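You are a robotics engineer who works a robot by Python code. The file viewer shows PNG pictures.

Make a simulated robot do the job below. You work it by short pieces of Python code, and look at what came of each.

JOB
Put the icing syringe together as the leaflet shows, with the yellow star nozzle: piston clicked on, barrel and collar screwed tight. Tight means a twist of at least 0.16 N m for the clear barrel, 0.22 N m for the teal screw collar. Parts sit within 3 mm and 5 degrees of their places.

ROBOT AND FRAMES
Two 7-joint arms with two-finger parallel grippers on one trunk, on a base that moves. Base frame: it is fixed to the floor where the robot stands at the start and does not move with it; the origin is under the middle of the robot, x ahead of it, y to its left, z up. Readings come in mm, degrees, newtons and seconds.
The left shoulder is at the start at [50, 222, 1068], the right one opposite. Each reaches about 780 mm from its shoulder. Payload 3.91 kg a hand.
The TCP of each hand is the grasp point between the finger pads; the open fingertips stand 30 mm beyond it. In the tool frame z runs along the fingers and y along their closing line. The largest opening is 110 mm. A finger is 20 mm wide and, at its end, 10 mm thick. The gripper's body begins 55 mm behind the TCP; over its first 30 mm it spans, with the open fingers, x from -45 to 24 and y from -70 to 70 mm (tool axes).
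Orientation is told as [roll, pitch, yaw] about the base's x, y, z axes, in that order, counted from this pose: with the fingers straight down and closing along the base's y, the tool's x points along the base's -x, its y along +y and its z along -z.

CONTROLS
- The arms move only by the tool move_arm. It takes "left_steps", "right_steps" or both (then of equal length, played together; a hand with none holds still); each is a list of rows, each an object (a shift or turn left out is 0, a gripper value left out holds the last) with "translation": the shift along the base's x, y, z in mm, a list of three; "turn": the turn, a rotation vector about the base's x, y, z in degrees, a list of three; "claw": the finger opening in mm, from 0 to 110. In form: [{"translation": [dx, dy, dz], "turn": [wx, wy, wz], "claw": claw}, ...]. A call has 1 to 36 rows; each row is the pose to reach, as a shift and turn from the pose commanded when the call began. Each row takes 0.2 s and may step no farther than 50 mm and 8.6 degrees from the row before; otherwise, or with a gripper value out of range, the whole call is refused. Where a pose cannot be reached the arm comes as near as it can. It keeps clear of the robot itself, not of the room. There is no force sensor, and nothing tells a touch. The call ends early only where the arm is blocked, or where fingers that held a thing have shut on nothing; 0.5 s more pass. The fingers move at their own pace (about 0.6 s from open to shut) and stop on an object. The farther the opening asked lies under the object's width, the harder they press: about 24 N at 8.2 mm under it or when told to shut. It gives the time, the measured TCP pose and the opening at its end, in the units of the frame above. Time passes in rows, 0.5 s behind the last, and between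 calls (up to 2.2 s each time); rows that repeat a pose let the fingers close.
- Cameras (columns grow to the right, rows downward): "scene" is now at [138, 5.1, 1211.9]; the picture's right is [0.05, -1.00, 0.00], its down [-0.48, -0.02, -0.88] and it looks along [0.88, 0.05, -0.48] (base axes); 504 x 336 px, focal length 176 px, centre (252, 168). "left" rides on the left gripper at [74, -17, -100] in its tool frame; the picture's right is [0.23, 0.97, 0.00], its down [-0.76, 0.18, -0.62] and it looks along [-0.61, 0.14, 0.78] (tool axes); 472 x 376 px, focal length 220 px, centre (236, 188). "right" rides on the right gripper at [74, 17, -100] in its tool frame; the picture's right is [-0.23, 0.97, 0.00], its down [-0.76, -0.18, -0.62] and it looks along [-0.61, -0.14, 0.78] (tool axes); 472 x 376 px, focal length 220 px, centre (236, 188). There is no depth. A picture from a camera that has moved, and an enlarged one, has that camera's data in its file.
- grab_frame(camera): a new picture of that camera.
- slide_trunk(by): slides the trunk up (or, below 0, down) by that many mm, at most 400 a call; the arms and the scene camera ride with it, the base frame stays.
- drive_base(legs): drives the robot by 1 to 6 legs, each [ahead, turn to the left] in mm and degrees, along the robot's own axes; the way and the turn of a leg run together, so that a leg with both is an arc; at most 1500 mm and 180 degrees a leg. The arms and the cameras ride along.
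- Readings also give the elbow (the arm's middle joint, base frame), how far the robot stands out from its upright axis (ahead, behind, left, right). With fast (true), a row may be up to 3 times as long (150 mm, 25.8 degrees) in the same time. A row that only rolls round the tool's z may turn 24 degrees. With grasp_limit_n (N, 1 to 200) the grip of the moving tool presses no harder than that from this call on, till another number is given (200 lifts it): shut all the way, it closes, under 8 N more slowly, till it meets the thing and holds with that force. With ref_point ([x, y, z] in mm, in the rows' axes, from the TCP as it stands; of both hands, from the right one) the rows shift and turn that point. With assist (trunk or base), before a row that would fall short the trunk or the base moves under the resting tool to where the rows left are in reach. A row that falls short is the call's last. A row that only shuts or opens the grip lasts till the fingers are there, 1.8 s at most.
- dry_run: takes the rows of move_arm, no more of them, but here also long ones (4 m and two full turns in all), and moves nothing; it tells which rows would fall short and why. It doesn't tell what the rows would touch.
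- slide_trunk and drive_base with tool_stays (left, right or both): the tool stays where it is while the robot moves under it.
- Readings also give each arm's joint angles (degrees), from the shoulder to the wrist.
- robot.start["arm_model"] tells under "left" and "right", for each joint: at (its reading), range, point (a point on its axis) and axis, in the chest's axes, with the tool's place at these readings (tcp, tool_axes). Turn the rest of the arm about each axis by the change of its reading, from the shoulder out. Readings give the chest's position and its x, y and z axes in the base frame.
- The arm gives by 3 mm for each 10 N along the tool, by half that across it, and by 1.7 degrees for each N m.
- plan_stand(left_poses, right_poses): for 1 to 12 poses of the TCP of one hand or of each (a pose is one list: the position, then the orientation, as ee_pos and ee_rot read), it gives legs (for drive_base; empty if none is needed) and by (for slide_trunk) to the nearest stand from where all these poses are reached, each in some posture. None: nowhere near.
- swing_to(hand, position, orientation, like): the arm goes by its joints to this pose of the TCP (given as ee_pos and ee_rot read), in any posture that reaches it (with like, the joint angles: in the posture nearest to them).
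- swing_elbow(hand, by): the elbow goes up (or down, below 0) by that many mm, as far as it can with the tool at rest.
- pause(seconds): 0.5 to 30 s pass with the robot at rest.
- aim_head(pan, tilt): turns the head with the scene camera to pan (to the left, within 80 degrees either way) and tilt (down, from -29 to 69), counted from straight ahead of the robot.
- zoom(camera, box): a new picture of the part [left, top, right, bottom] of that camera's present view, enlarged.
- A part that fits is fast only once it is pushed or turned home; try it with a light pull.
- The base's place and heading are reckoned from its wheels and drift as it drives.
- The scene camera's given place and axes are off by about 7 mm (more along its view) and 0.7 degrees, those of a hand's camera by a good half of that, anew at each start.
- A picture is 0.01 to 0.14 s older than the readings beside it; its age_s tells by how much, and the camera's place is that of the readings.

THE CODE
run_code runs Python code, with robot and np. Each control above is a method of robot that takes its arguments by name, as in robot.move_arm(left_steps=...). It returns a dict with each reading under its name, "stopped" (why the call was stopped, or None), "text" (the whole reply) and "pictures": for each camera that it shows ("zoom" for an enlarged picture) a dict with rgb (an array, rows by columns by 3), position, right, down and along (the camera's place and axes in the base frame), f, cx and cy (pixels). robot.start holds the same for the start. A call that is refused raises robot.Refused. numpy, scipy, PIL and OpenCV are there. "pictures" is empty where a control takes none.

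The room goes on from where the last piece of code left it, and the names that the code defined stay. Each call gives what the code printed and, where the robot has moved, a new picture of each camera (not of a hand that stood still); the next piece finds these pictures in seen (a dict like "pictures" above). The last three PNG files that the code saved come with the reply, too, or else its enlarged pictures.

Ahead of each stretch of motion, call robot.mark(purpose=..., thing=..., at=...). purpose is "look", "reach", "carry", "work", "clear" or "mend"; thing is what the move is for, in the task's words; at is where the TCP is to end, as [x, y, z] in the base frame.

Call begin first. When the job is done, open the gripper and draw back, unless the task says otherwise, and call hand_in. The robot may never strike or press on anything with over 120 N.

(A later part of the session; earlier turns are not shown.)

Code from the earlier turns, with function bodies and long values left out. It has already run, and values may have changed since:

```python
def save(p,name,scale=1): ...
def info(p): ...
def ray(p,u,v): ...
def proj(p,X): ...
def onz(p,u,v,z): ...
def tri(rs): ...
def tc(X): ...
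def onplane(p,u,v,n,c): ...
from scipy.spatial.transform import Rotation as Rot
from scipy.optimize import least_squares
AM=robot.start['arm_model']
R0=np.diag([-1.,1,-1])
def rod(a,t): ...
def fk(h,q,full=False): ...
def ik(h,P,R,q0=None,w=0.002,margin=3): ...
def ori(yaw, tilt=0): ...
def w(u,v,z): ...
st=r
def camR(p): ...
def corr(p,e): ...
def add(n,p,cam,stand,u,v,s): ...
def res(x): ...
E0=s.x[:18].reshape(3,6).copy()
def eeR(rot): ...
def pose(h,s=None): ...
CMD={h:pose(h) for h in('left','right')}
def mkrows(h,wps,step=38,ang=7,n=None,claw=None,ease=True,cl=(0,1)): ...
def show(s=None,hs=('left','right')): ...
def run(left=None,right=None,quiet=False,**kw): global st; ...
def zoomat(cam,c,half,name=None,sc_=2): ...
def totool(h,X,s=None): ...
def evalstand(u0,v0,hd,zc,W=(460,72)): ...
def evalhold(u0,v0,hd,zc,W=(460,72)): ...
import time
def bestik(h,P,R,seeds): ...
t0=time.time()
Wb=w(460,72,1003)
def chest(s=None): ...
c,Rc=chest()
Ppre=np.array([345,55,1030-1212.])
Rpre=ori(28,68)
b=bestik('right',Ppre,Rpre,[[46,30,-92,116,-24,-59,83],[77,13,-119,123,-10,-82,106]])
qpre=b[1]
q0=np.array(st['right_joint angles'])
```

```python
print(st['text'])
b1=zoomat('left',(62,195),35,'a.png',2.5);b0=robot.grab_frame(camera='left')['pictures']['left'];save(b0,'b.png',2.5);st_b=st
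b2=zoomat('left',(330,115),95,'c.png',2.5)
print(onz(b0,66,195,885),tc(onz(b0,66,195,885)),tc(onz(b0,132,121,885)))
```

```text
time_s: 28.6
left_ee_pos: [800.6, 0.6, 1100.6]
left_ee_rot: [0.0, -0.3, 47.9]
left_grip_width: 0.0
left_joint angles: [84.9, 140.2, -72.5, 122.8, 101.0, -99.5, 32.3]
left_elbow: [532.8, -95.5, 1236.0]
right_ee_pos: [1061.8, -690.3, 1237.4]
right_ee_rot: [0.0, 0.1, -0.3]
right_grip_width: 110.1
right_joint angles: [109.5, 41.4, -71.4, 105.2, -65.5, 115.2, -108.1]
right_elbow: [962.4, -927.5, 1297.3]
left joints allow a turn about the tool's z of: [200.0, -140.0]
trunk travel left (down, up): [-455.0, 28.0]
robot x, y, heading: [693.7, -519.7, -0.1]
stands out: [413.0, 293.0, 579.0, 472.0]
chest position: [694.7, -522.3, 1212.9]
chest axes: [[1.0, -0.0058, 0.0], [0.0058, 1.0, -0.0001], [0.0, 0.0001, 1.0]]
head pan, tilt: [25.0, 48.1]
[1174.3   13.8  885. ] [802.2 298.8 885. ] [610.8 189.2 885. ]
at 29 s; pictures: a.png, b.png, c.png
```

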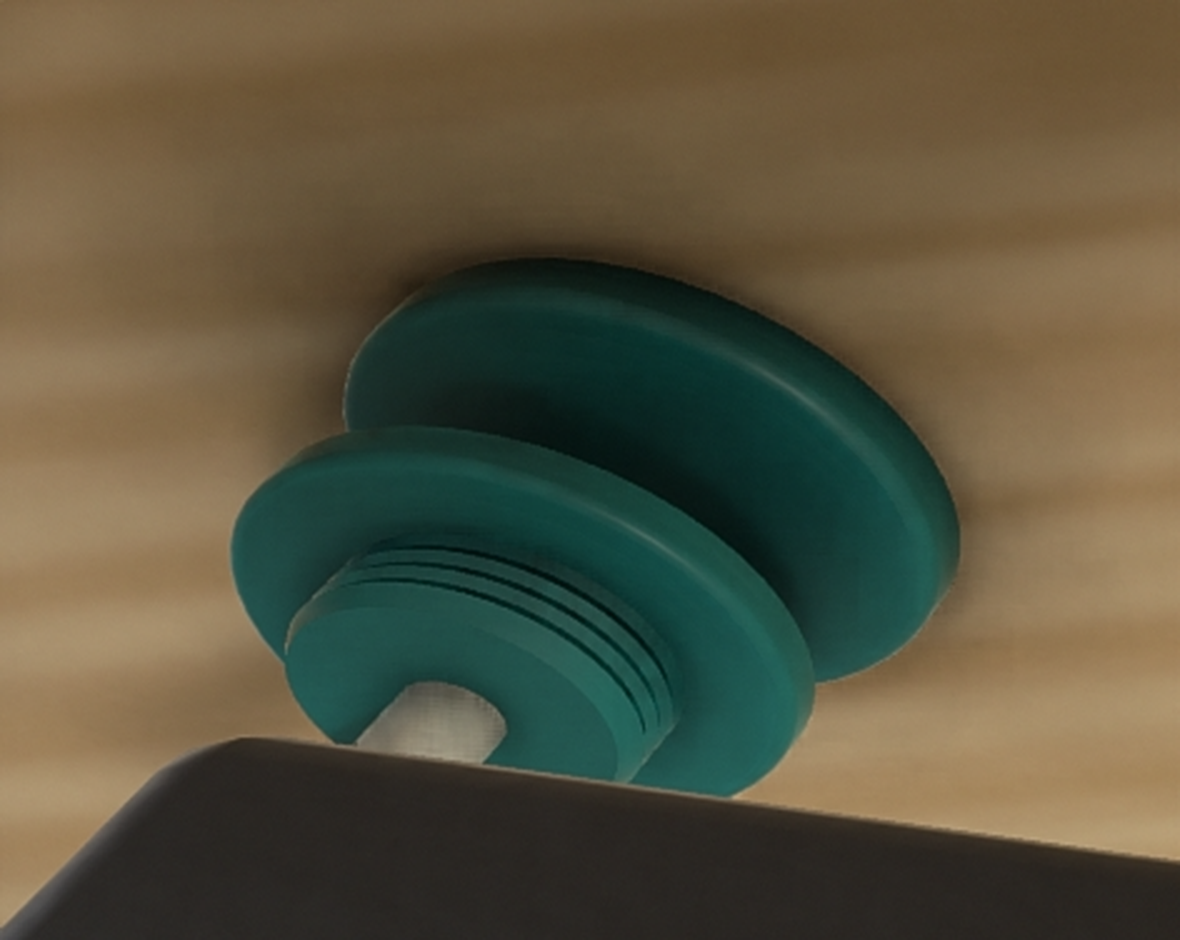

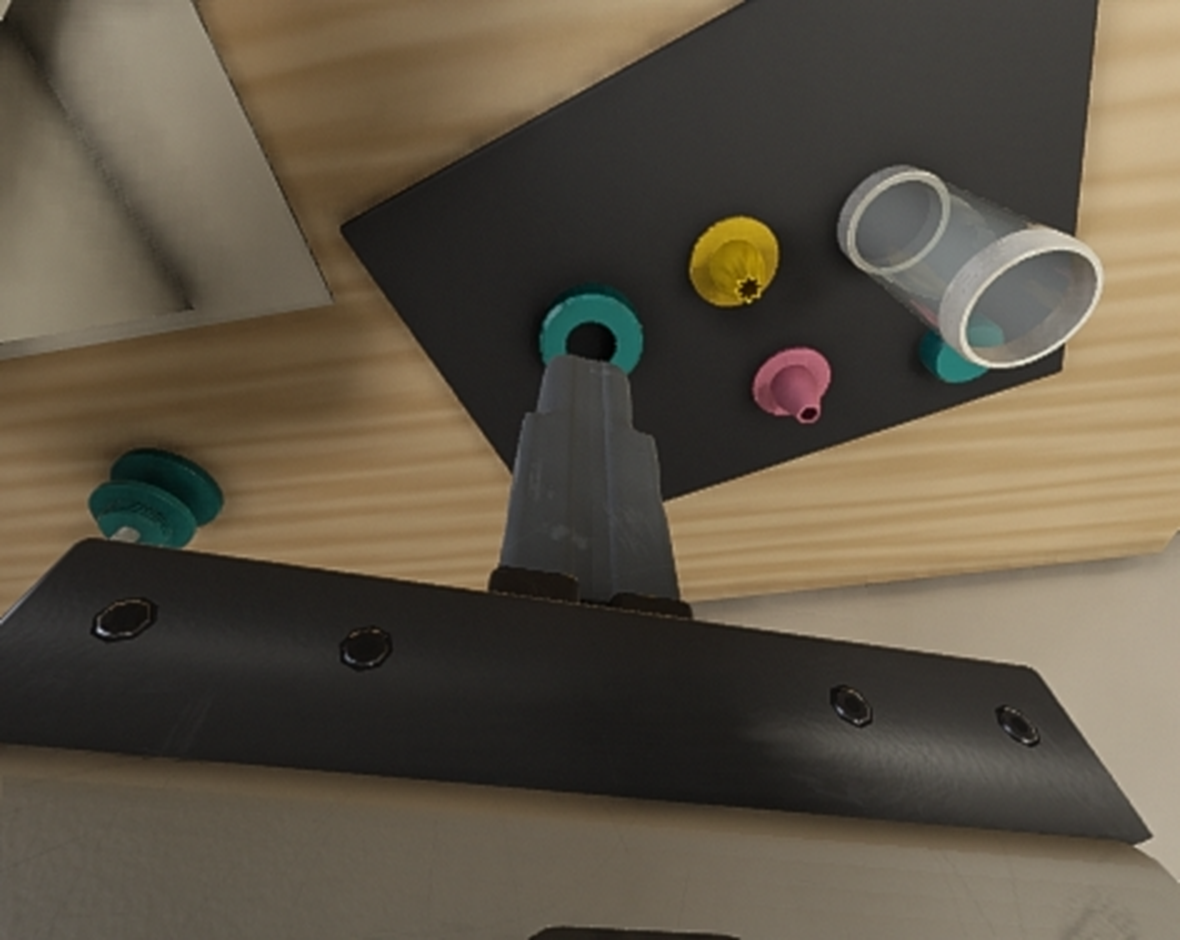

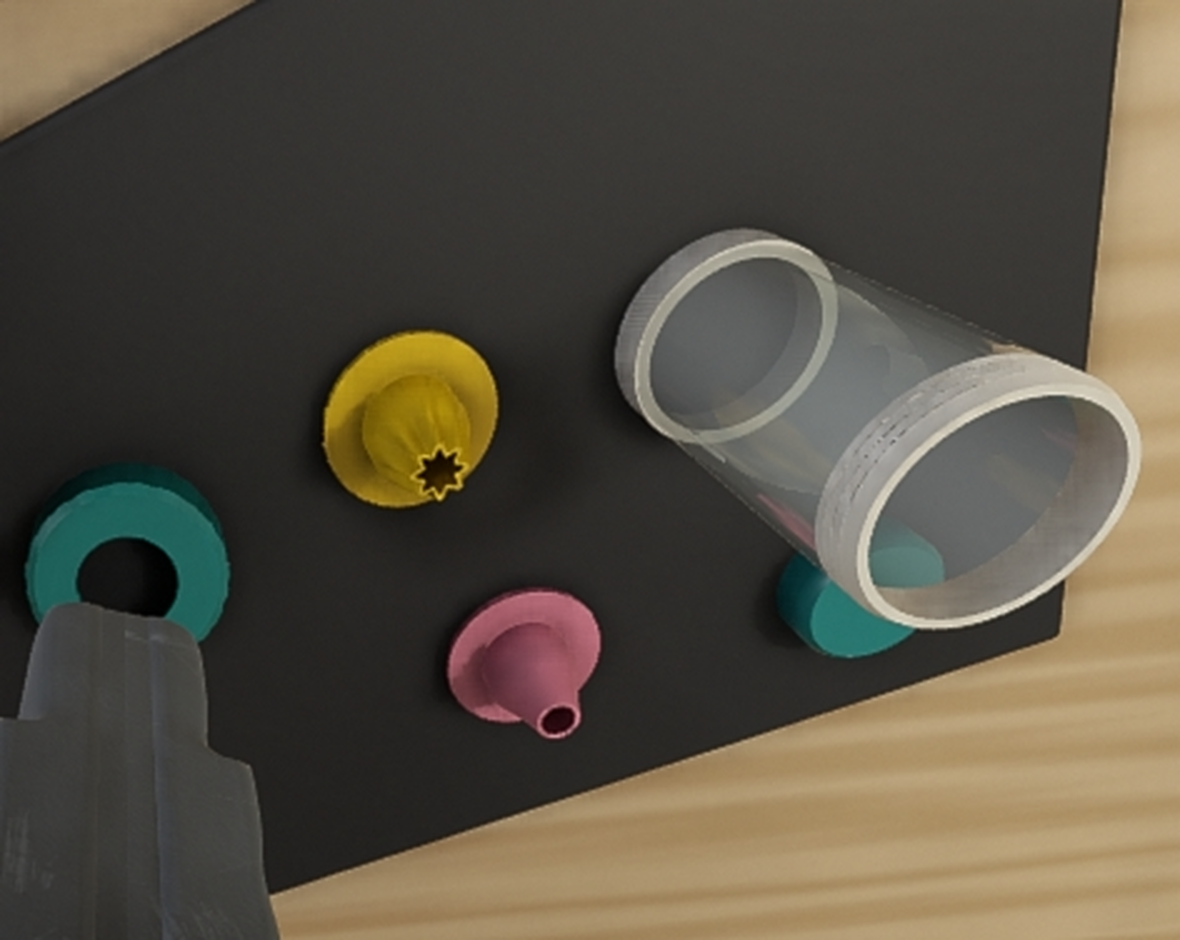

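```python
robot.mark(purpose='mend',thing='plunger of the icing syringe',at=[1168,12,990])
run(left=mkrows('left',[([880,65,1100],ori(22)),([1080,30,1085],ori(-5)),([1168,12,1072],ori(-10))],step=42,claw=48))
a5=zoomat('left',(236,110),75,'a.png',2.5);print(info(a5)); st_a5=st
```

```text
t 31.7 stopped None {"left joints allow a turn about the tool's z of": [150.0, -190.0]}
  left [1166.0, 12.8, 1074.6] [-0.1, 0.1, -10.1] w 48.4 cmd [1168.   12. 1072.] q [83.3, 65.0, -67.0, 59.8, 78.9, -103.1, -16.8] el [890.7, -38.4, 1204.7]
{'position': [1092.3, 7.4, 1174.4], 'right': [-0.0528, 0.9986, -0.0028], 'down': [0.7818, 0.043, 0.622], 'along': [0.6212, 0.0307, -0.783], 'f': 550.3, 'cx': 236.0, 'cy': 383.5, 'age_s': 0.049, 'rgb': (376, 472, 3)}
at 32 s; pictures: scene, left, a.png
```

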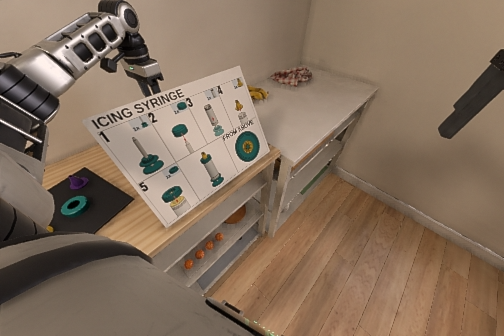

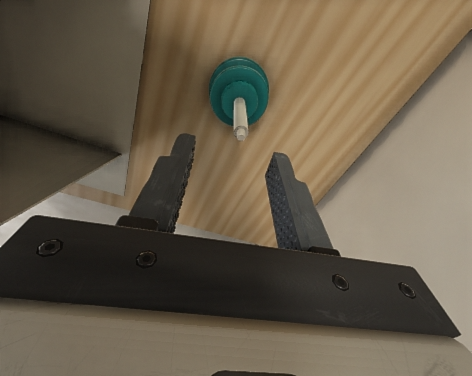

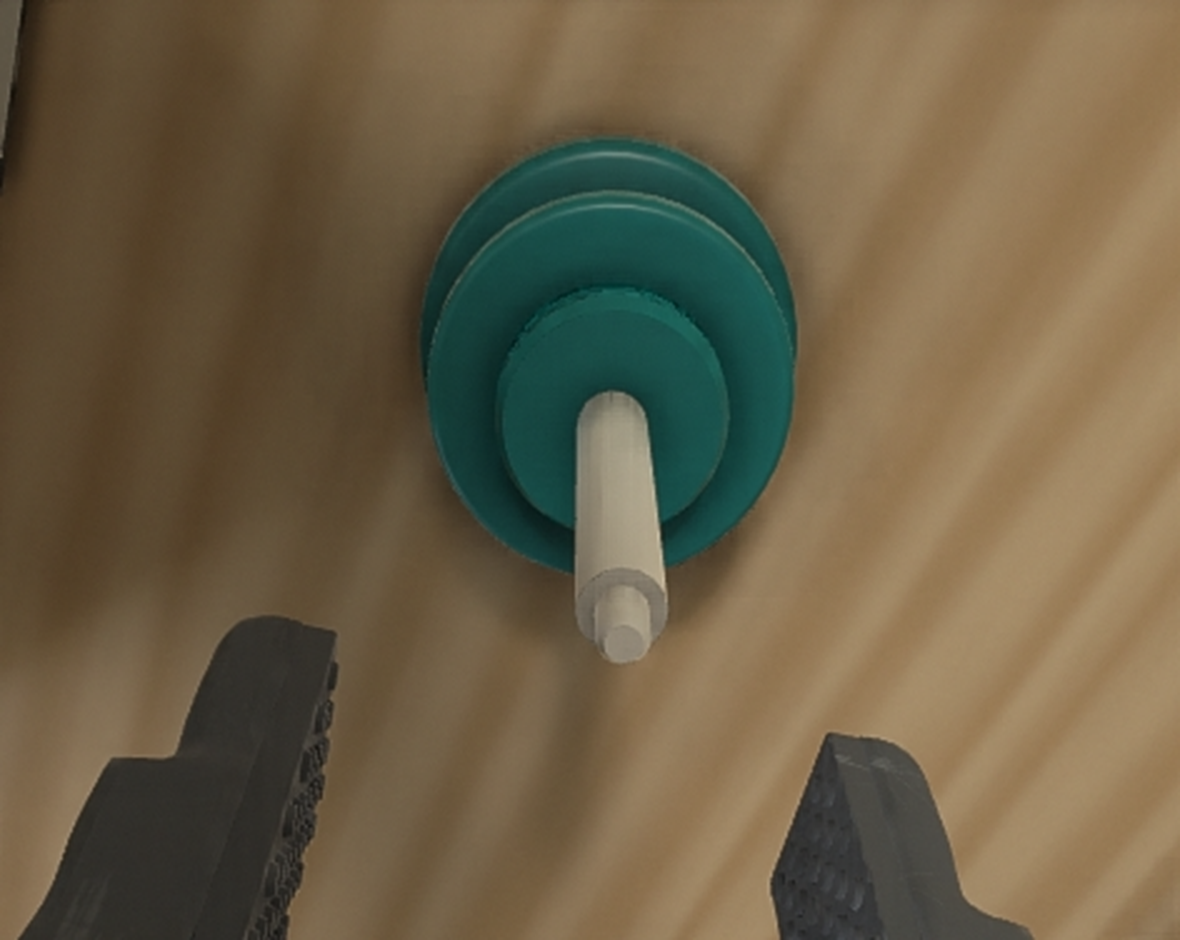

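```python
q=robot.zoom(camera='scene',box=[75,60,285,232])['pictures']['zoom']; save(q,'a.png',2.5)
q=zoomat('scene',(90,100),60,'b.png',2)
st=robot.swing_elbow(hand='left',by=90);show(hs=['left'])
a5=zoomat('left',(236,110),75,'c.png',2.5);print(info(a5)); st_a5=st
```

```text
t 33.7 stopped None {}
  left [1166.3, 12.9, 1076.1] [0.0, 0.0, -10.1] w 48.4 cmd [1168.   12. 1072.] q [124.6, 60.6, -138.5, 60.0, 112.9, -83.6, -18.7] el [882.1, -46.0, 1290.3]
{'position': [1092.3, 7.2, 1175.6], 'right': [-0.0515, 0.9987, -0.0004], 'down': [0.7789, 0.0403, 0.6257], 'along': [0.625, 0.032, -0.7799], 'f': 550.3, 'cx': 236.0, 'cy': 383.5, 'age_s': 0.044, 'rgb': (376, 472, 3)}
at 34 s; pictures: scene, a.png, b.png, c.png
```

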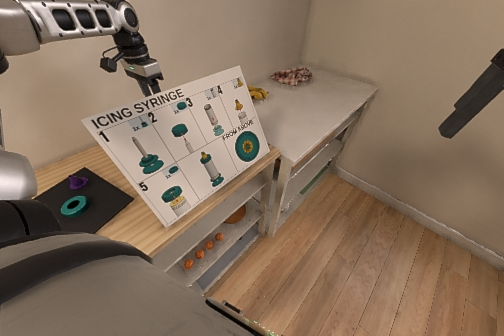

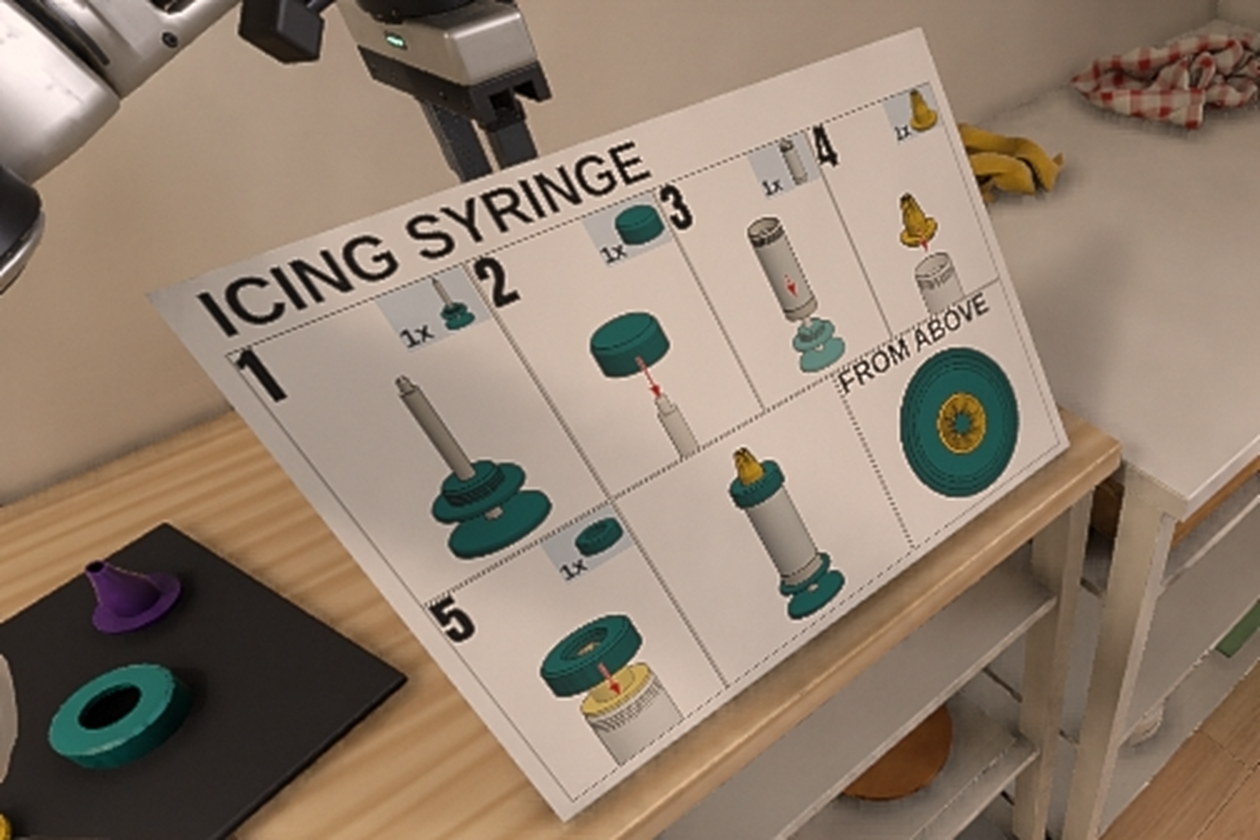

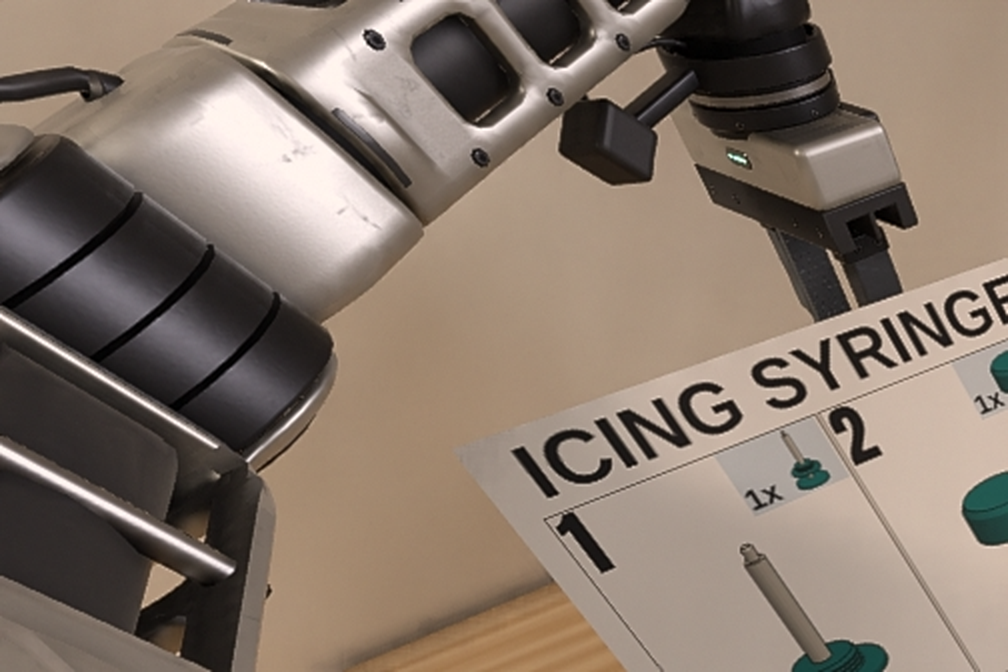

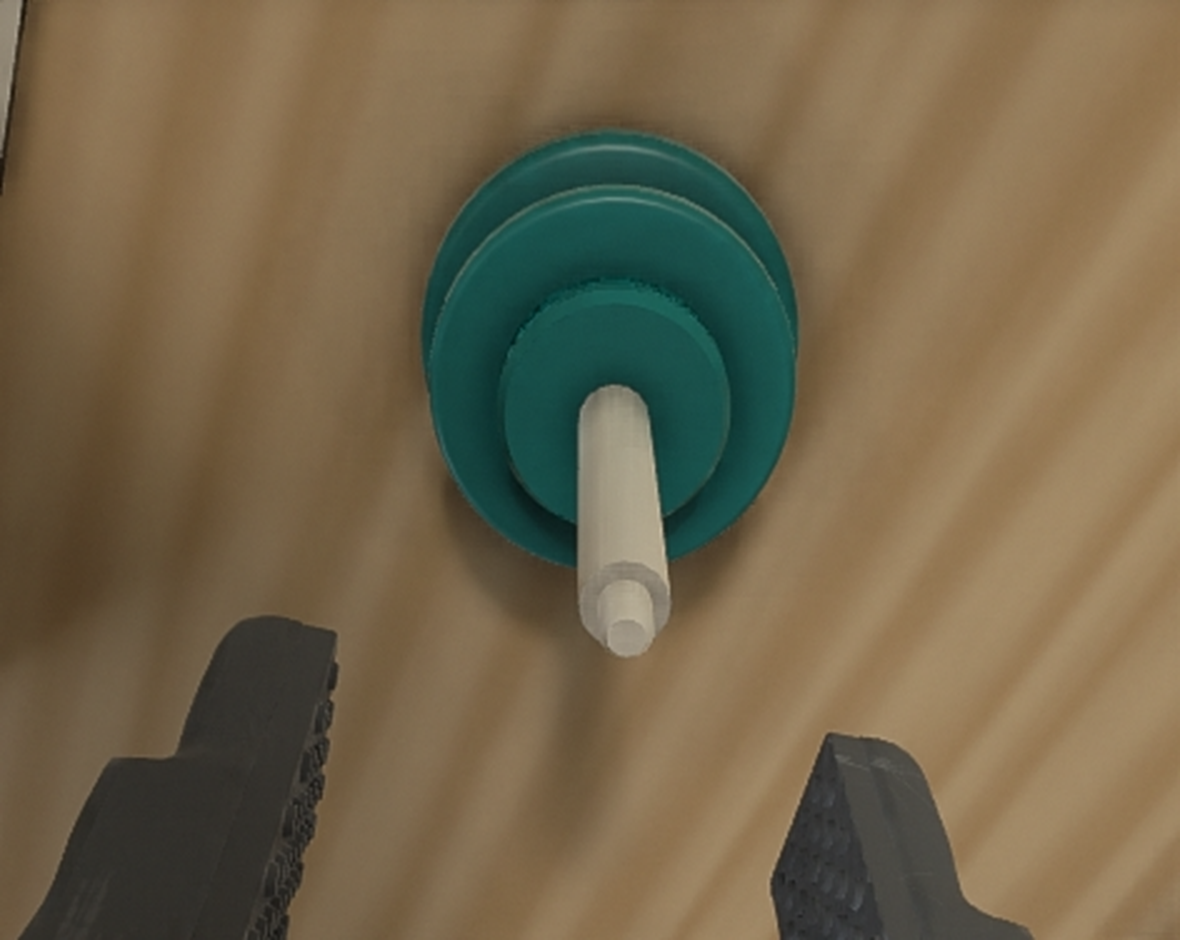

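```python
def sync(h): CMD[h]=pose(h)
tip=onz(corr(a5,E0[1]),627/2.5,637/2.5,1018);print(tip,totool('left',tip))
sync('left')
run(left=mkrows('left',[([tip[0]-.5,tip[1]-.5,985],ori(-10))],claw=32,step=30))
run(left=[{'claw':0},{'claw':0}])
st_pick=st
a6=zoomat('left',(236,150),100,'a.png',2.5)
```

```text
[1167.7   18.8 1018. ] [-0.3  6.1 58.1]
t 35.0 stopped None {"left joints allow a turn about the tool's z of": [150.0, -190.0]}
  left [1168.7, 17.1, 982.1] [0.0, 0.0, -10.1] w 32.5 cmd [1167.2   18.3  985. ] q [103.6, 63.5, -122.9, 58.6, 106.4, -75.8, -18.5] el [891.7, -42.6, 1236.2]
t 35.7 stopped None {"left joints allow a turn about the tool's z of": [150.0, -190.0]}
  left [1168.5, 17.2, 982.5] [0.0, 0.0, -10.1] w 11.2 cmd [1167.2   18.3  985. ] q [103.7, 63.5, -122.9, 58.6, 106.4, -75.8, -18.5] el [891.7, -42.6, 1236.2]
at 36 s; pictures: scene, left, a.png
```

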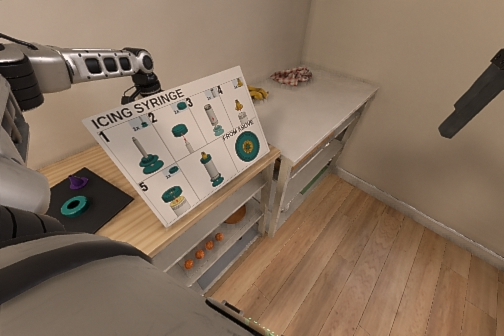

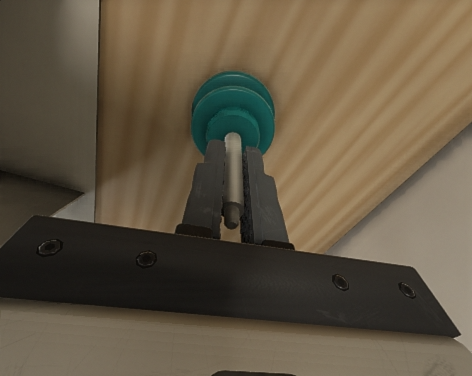

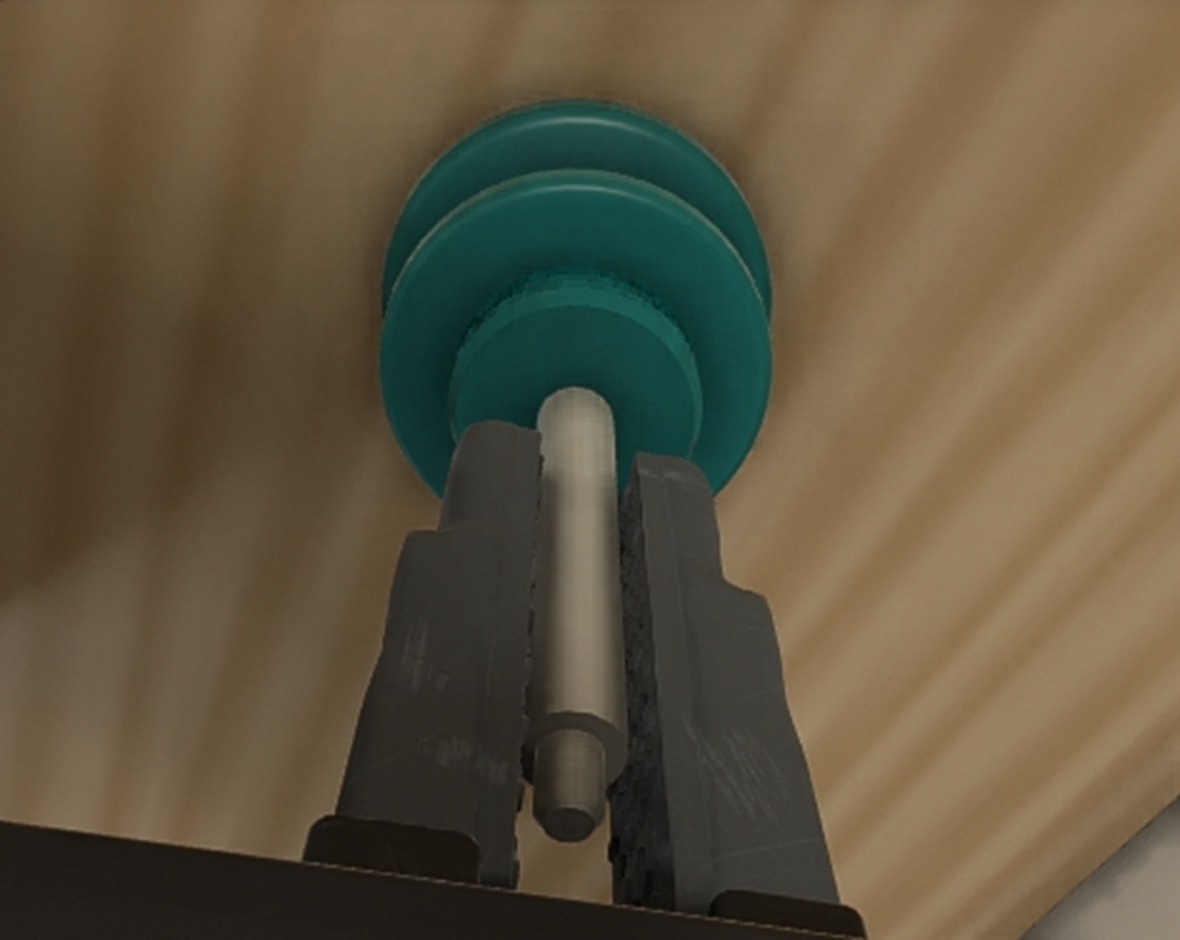

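```python
robot.mark(purpose='carry',thing='plunger of the icing syringe',at=Wb.round().tolist())
run(left=mkrows('left',[([1155,22,1020],None),([1060,42,1050],ori(0)),([880,65,1080],ori(22)),([800,0,1080],ori(46))],step=30,ang=6,claw=0));
```

```text
t 39.6 stopped None {"left joints allow a turn about the tool's z of": [200.0, -140.0]}
  left [801.2, 0.0, 1077.1] [-0.3, 0.0, 45.9] w 11.2 cmd [ 800.    0. 1080.] q [88.7, 140.3, -78.3, 124.0, 97.2, -98.3, 30.6] el [528.3, -92.7, 1221.0]
at 40 s; pictures: scene, left
```

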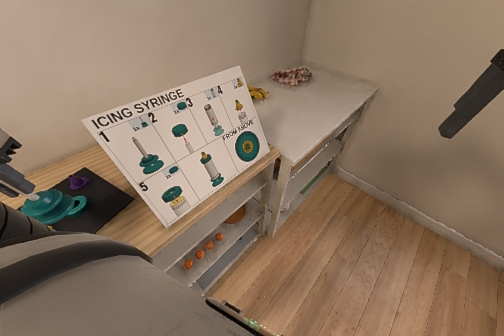

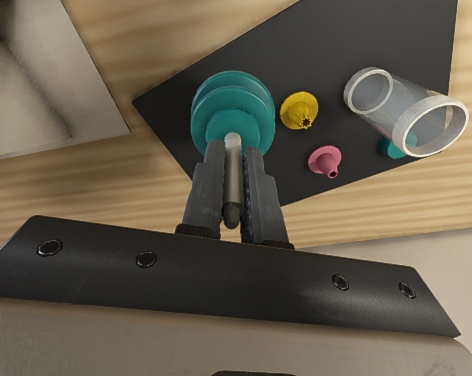

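```python
def eul(R): return Rot.from_matrix(R@R0.T).as_euler('xyz',degrees=True)
c,Rc=chest()
Ppre=np.array([343,60,1033-1212.]);Rpre=ori(28,68)
b=bestik('right',Ppre,Rpre,[[77,13,-119,123,-10,-82,106]]);print(b)
robot.mark(purpose='reach',thing='plunger cap, to steady it',at=(c+Rc@Ppre).round().tolist())
st=robot.swing_to(hand='right',position=(c+Rc@Ppre).tolist(),orientation=eul(Rc@Rpre).tolist(),like=b[1].tolist());sync('right');show()
```

```text
(np.float64(9.872971965563067), array([  99.6,    1.7, -122.5,  134.1,   10.4,  -92.1,  123.2]))
t 44.8 stopped None {}
  left [801.4, 0.5, 1075.1] [-0.2, 0.1, 45.9] w 11.2 cmd [ 800.    0. 1080.] q [88.1, 140.3, -78.3, 123.9, 97.3, -97.8, 30.4] el [532.0, -94.5, 1225.9]
  right [1039.2, -466.1, 1034.1] [-0.3, -68.3, 27.8] w 110.1 cmd [1039.2 -466.1 1034.1] q [94.8, 4.7, -119.9, 134.1, 7.6, -93.0, 117.5] el [1041.8, -756.0, 1227.9]
at 45 s; pictures: scene, right
```

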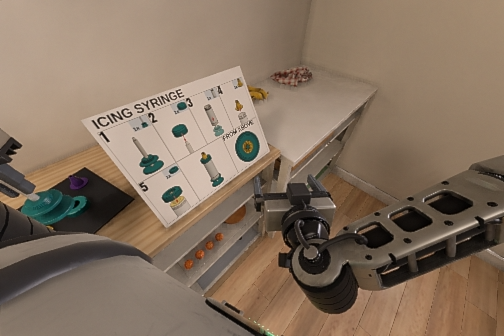

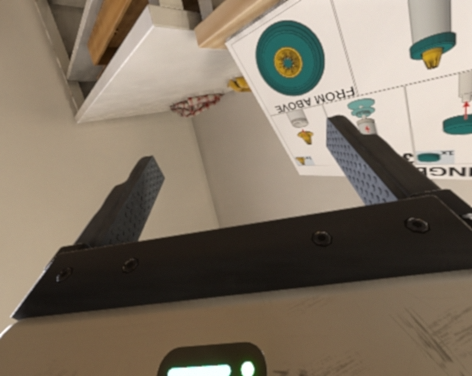

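```python
tz=CMD['right'][1][:,2]
rows=[{'turn':(-tz*a).tolist()} for a in (12,34,57,80,103,126,149,169,180)]
print(robot.dry_run(right_steps=rows)['text'])
run(right=rows)
def orih(yaw,tilt): return ori(yaw,tilt)@np.diag([-1.,-1,1])
print(pose('right')[1])
```

```text
every row is in reach
t 47.0 stopped None {"right joints allow a turn about the tool's z of": [290.0, -40.0]}
  right [1039.4, -464.6, 1034.0] [0.4, 69.0, -152.1] w 110.1 cmd [1039.2 -466.1 1034.1] q [113.6, -8.9, -130.2, 133.9, 16.8, -88.6, -39.1] el [1016.1, -685.2, 1318.1]
[[ 0.3  0.5  0.8]
 [ 0.2 -0.9  0.4]
 [ 0.9  0.  -0.4]]
at 47 s; pictures: scene, right
```

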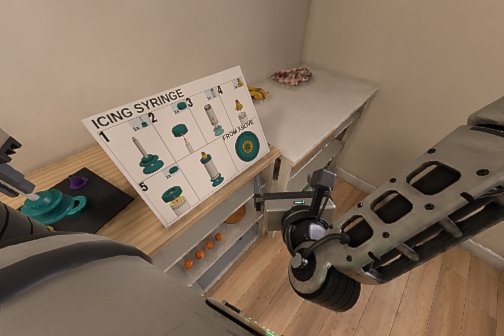

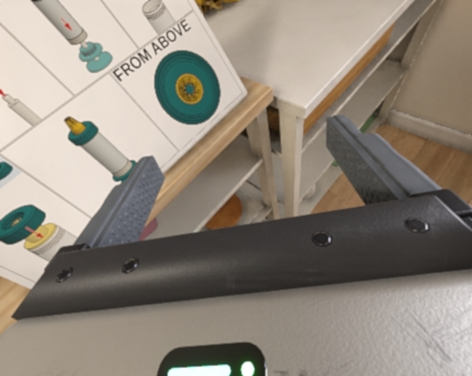

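```python
robot.mark(purpose='carry',thing='plunger of the icing syringe',at=Wb.round().tolist())
st=robot.drive_base(legs=[[0,68],[40,0]],tool_stays='left');print(st['text'])
st=robot.aim_head(pan=12,tilt=46);sync('left');sync('right');show()
```

```text
time_s: 58.4
left_ee_pos: [793.9, 1.2, 1075.8]
left_ee_rot: [0.0, 0.3, 46.9]
left_grip_width: 11.2
left_joint angles: [88.0, 24.4, -77.1, 85.2, 87.3, -102.0, 38.0]
left_elbow: [516.5, -61.7, 1208.4]
right_ee_pos: [775.0, -142.4, 1034.2]
right_ee_rot: [1.0, 68.7, -82.2]
right_grip_width: 110.1
right_joint angles: [113.3, -9.0, -130.1, 133.8, 17.1, -88.8, -39.4]
right_elbow: [972.1, -239.8, 1315.6]
trunk travel left (down, up): [-456.0, 27.0]
robot x, y, heading: [705.5, -486.8, 69.7]
stands out: [534.0, 293.0, 395.0, 293.0]
chest position: [709.5, -485.2, 1213.3]
chest axes: [[0.354, 0.9353, -0.0003], [-0.9353, 0.354, 0.0], [0.0001, 0.0003, 1.0]]
head pan, tilt: [25.0, 48.1]
t 59.6 stopped None {}
  left [794.0, 1.3, 1076.1] [0.0, 0.3, 46.9] w 11.2 cmd [ 794.     1.3 1076.1] q [88.0, 24.4, -77.1, 85.2, 87.3, -102.0, 38.0] el [517.1, -63.0, 1205.4]
  right [774.9, -142.5, 1034.2] [1.0, 68.7, -82.2] w 110.1 cmd [ 774.9 -142.5 1034.2] q [113.3, -9.0, -130.1, 133.8, 17.1, -88.8, -39.4] el [972.1, -239.8, 1315.6]
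at 60 s; pictures: scene, right, left
```

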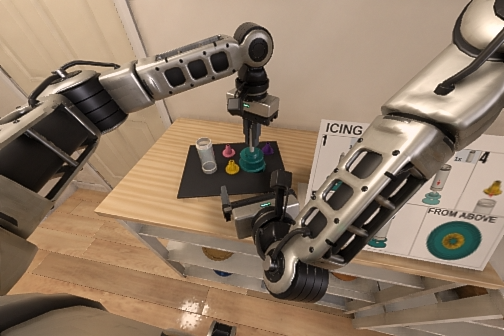

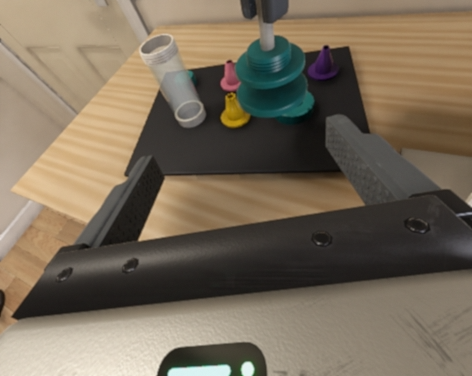

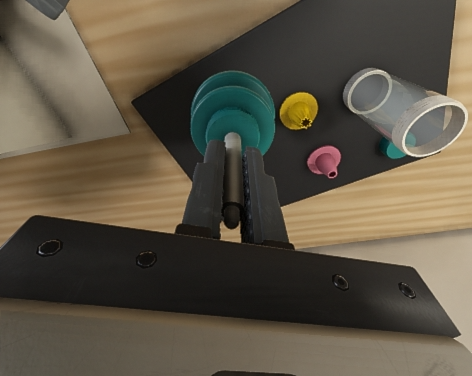

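```python
st_c=st
cs1=zoomat('scene',(232,166),40,'a.png',2.5)
cr1=zoomat('right',(245,95),100,'b.png',2.7)
cl1=zoomat('left',(365,110),82,'c.png',2.5)
cs0=robot.grab_frame(camera='scene')['pictures']['scene'];cr0=robot.grab_frame(camera='right')['pictures']['right'];cl0=robot.grab_frame(camera='left')['pictures']['left']
```

```text
at 60 s; pictures: a.png, b.png, c.png
```

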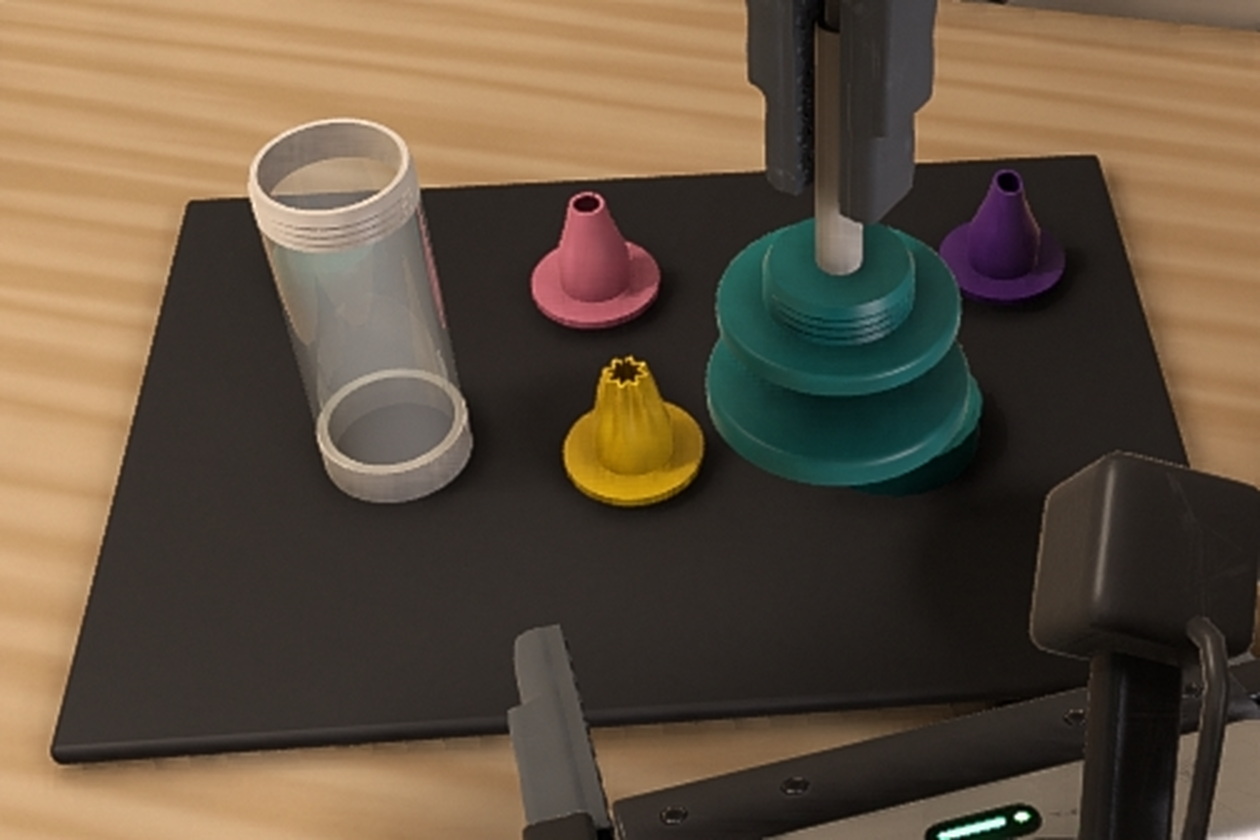

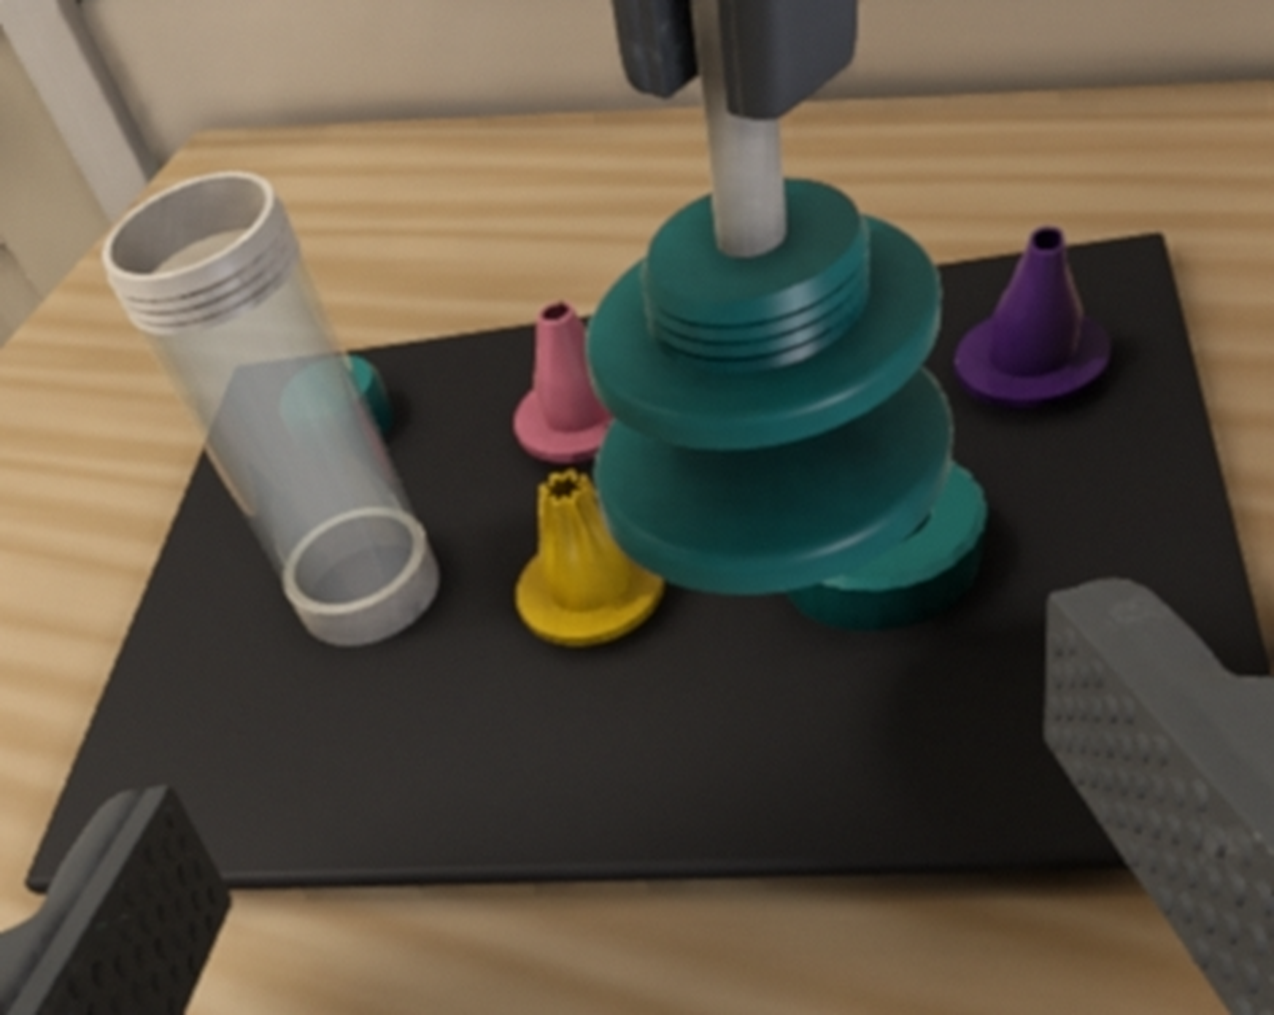

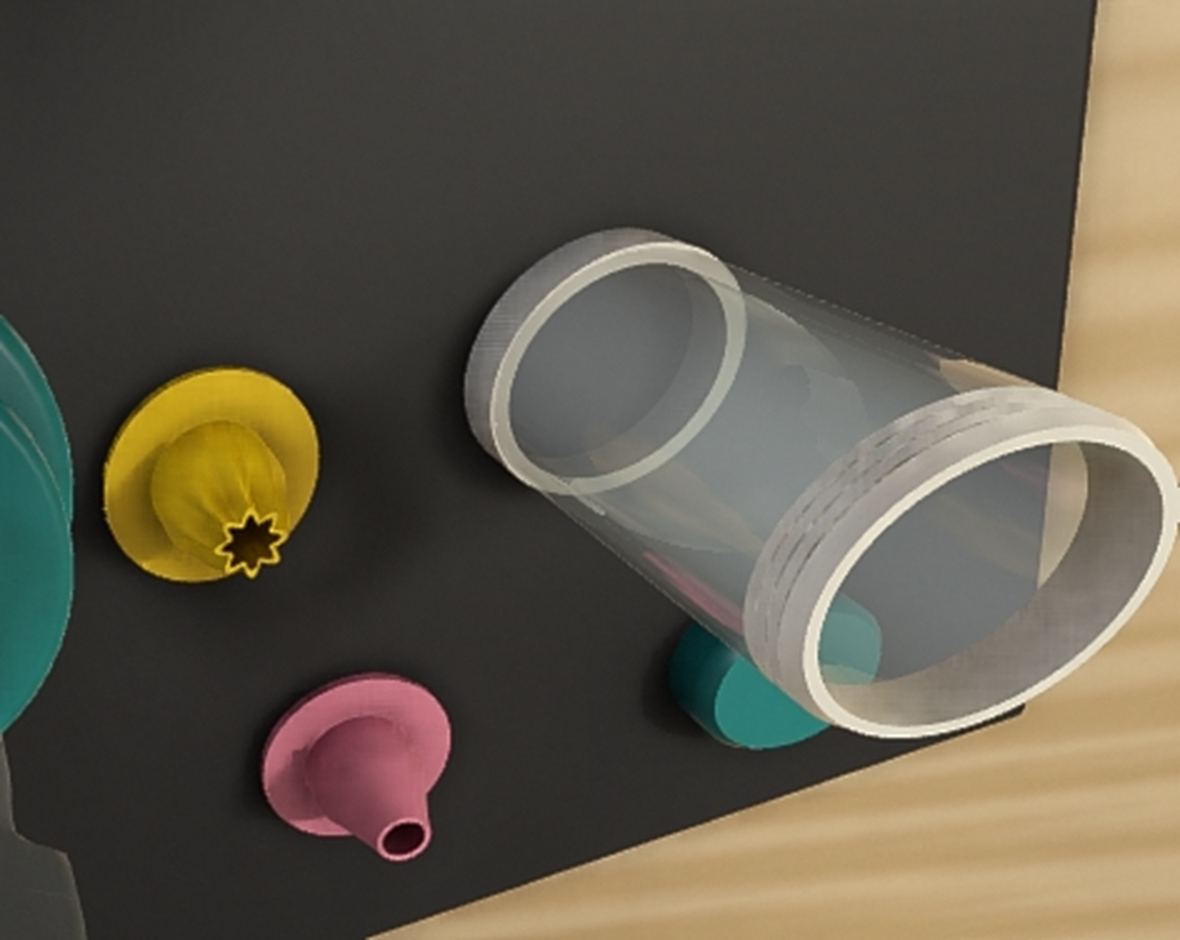

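```python
cs2=zoomat('scene',(252,145),30,'a.png',2.5)
cr2=zoomat('right',(272,60),60,'b.png',2.5)
cl2=zoomat('left',(200,125),70,'c.png',2.5)
```

```text
at 60 s; pictures: a.png, b.png, c.png
```

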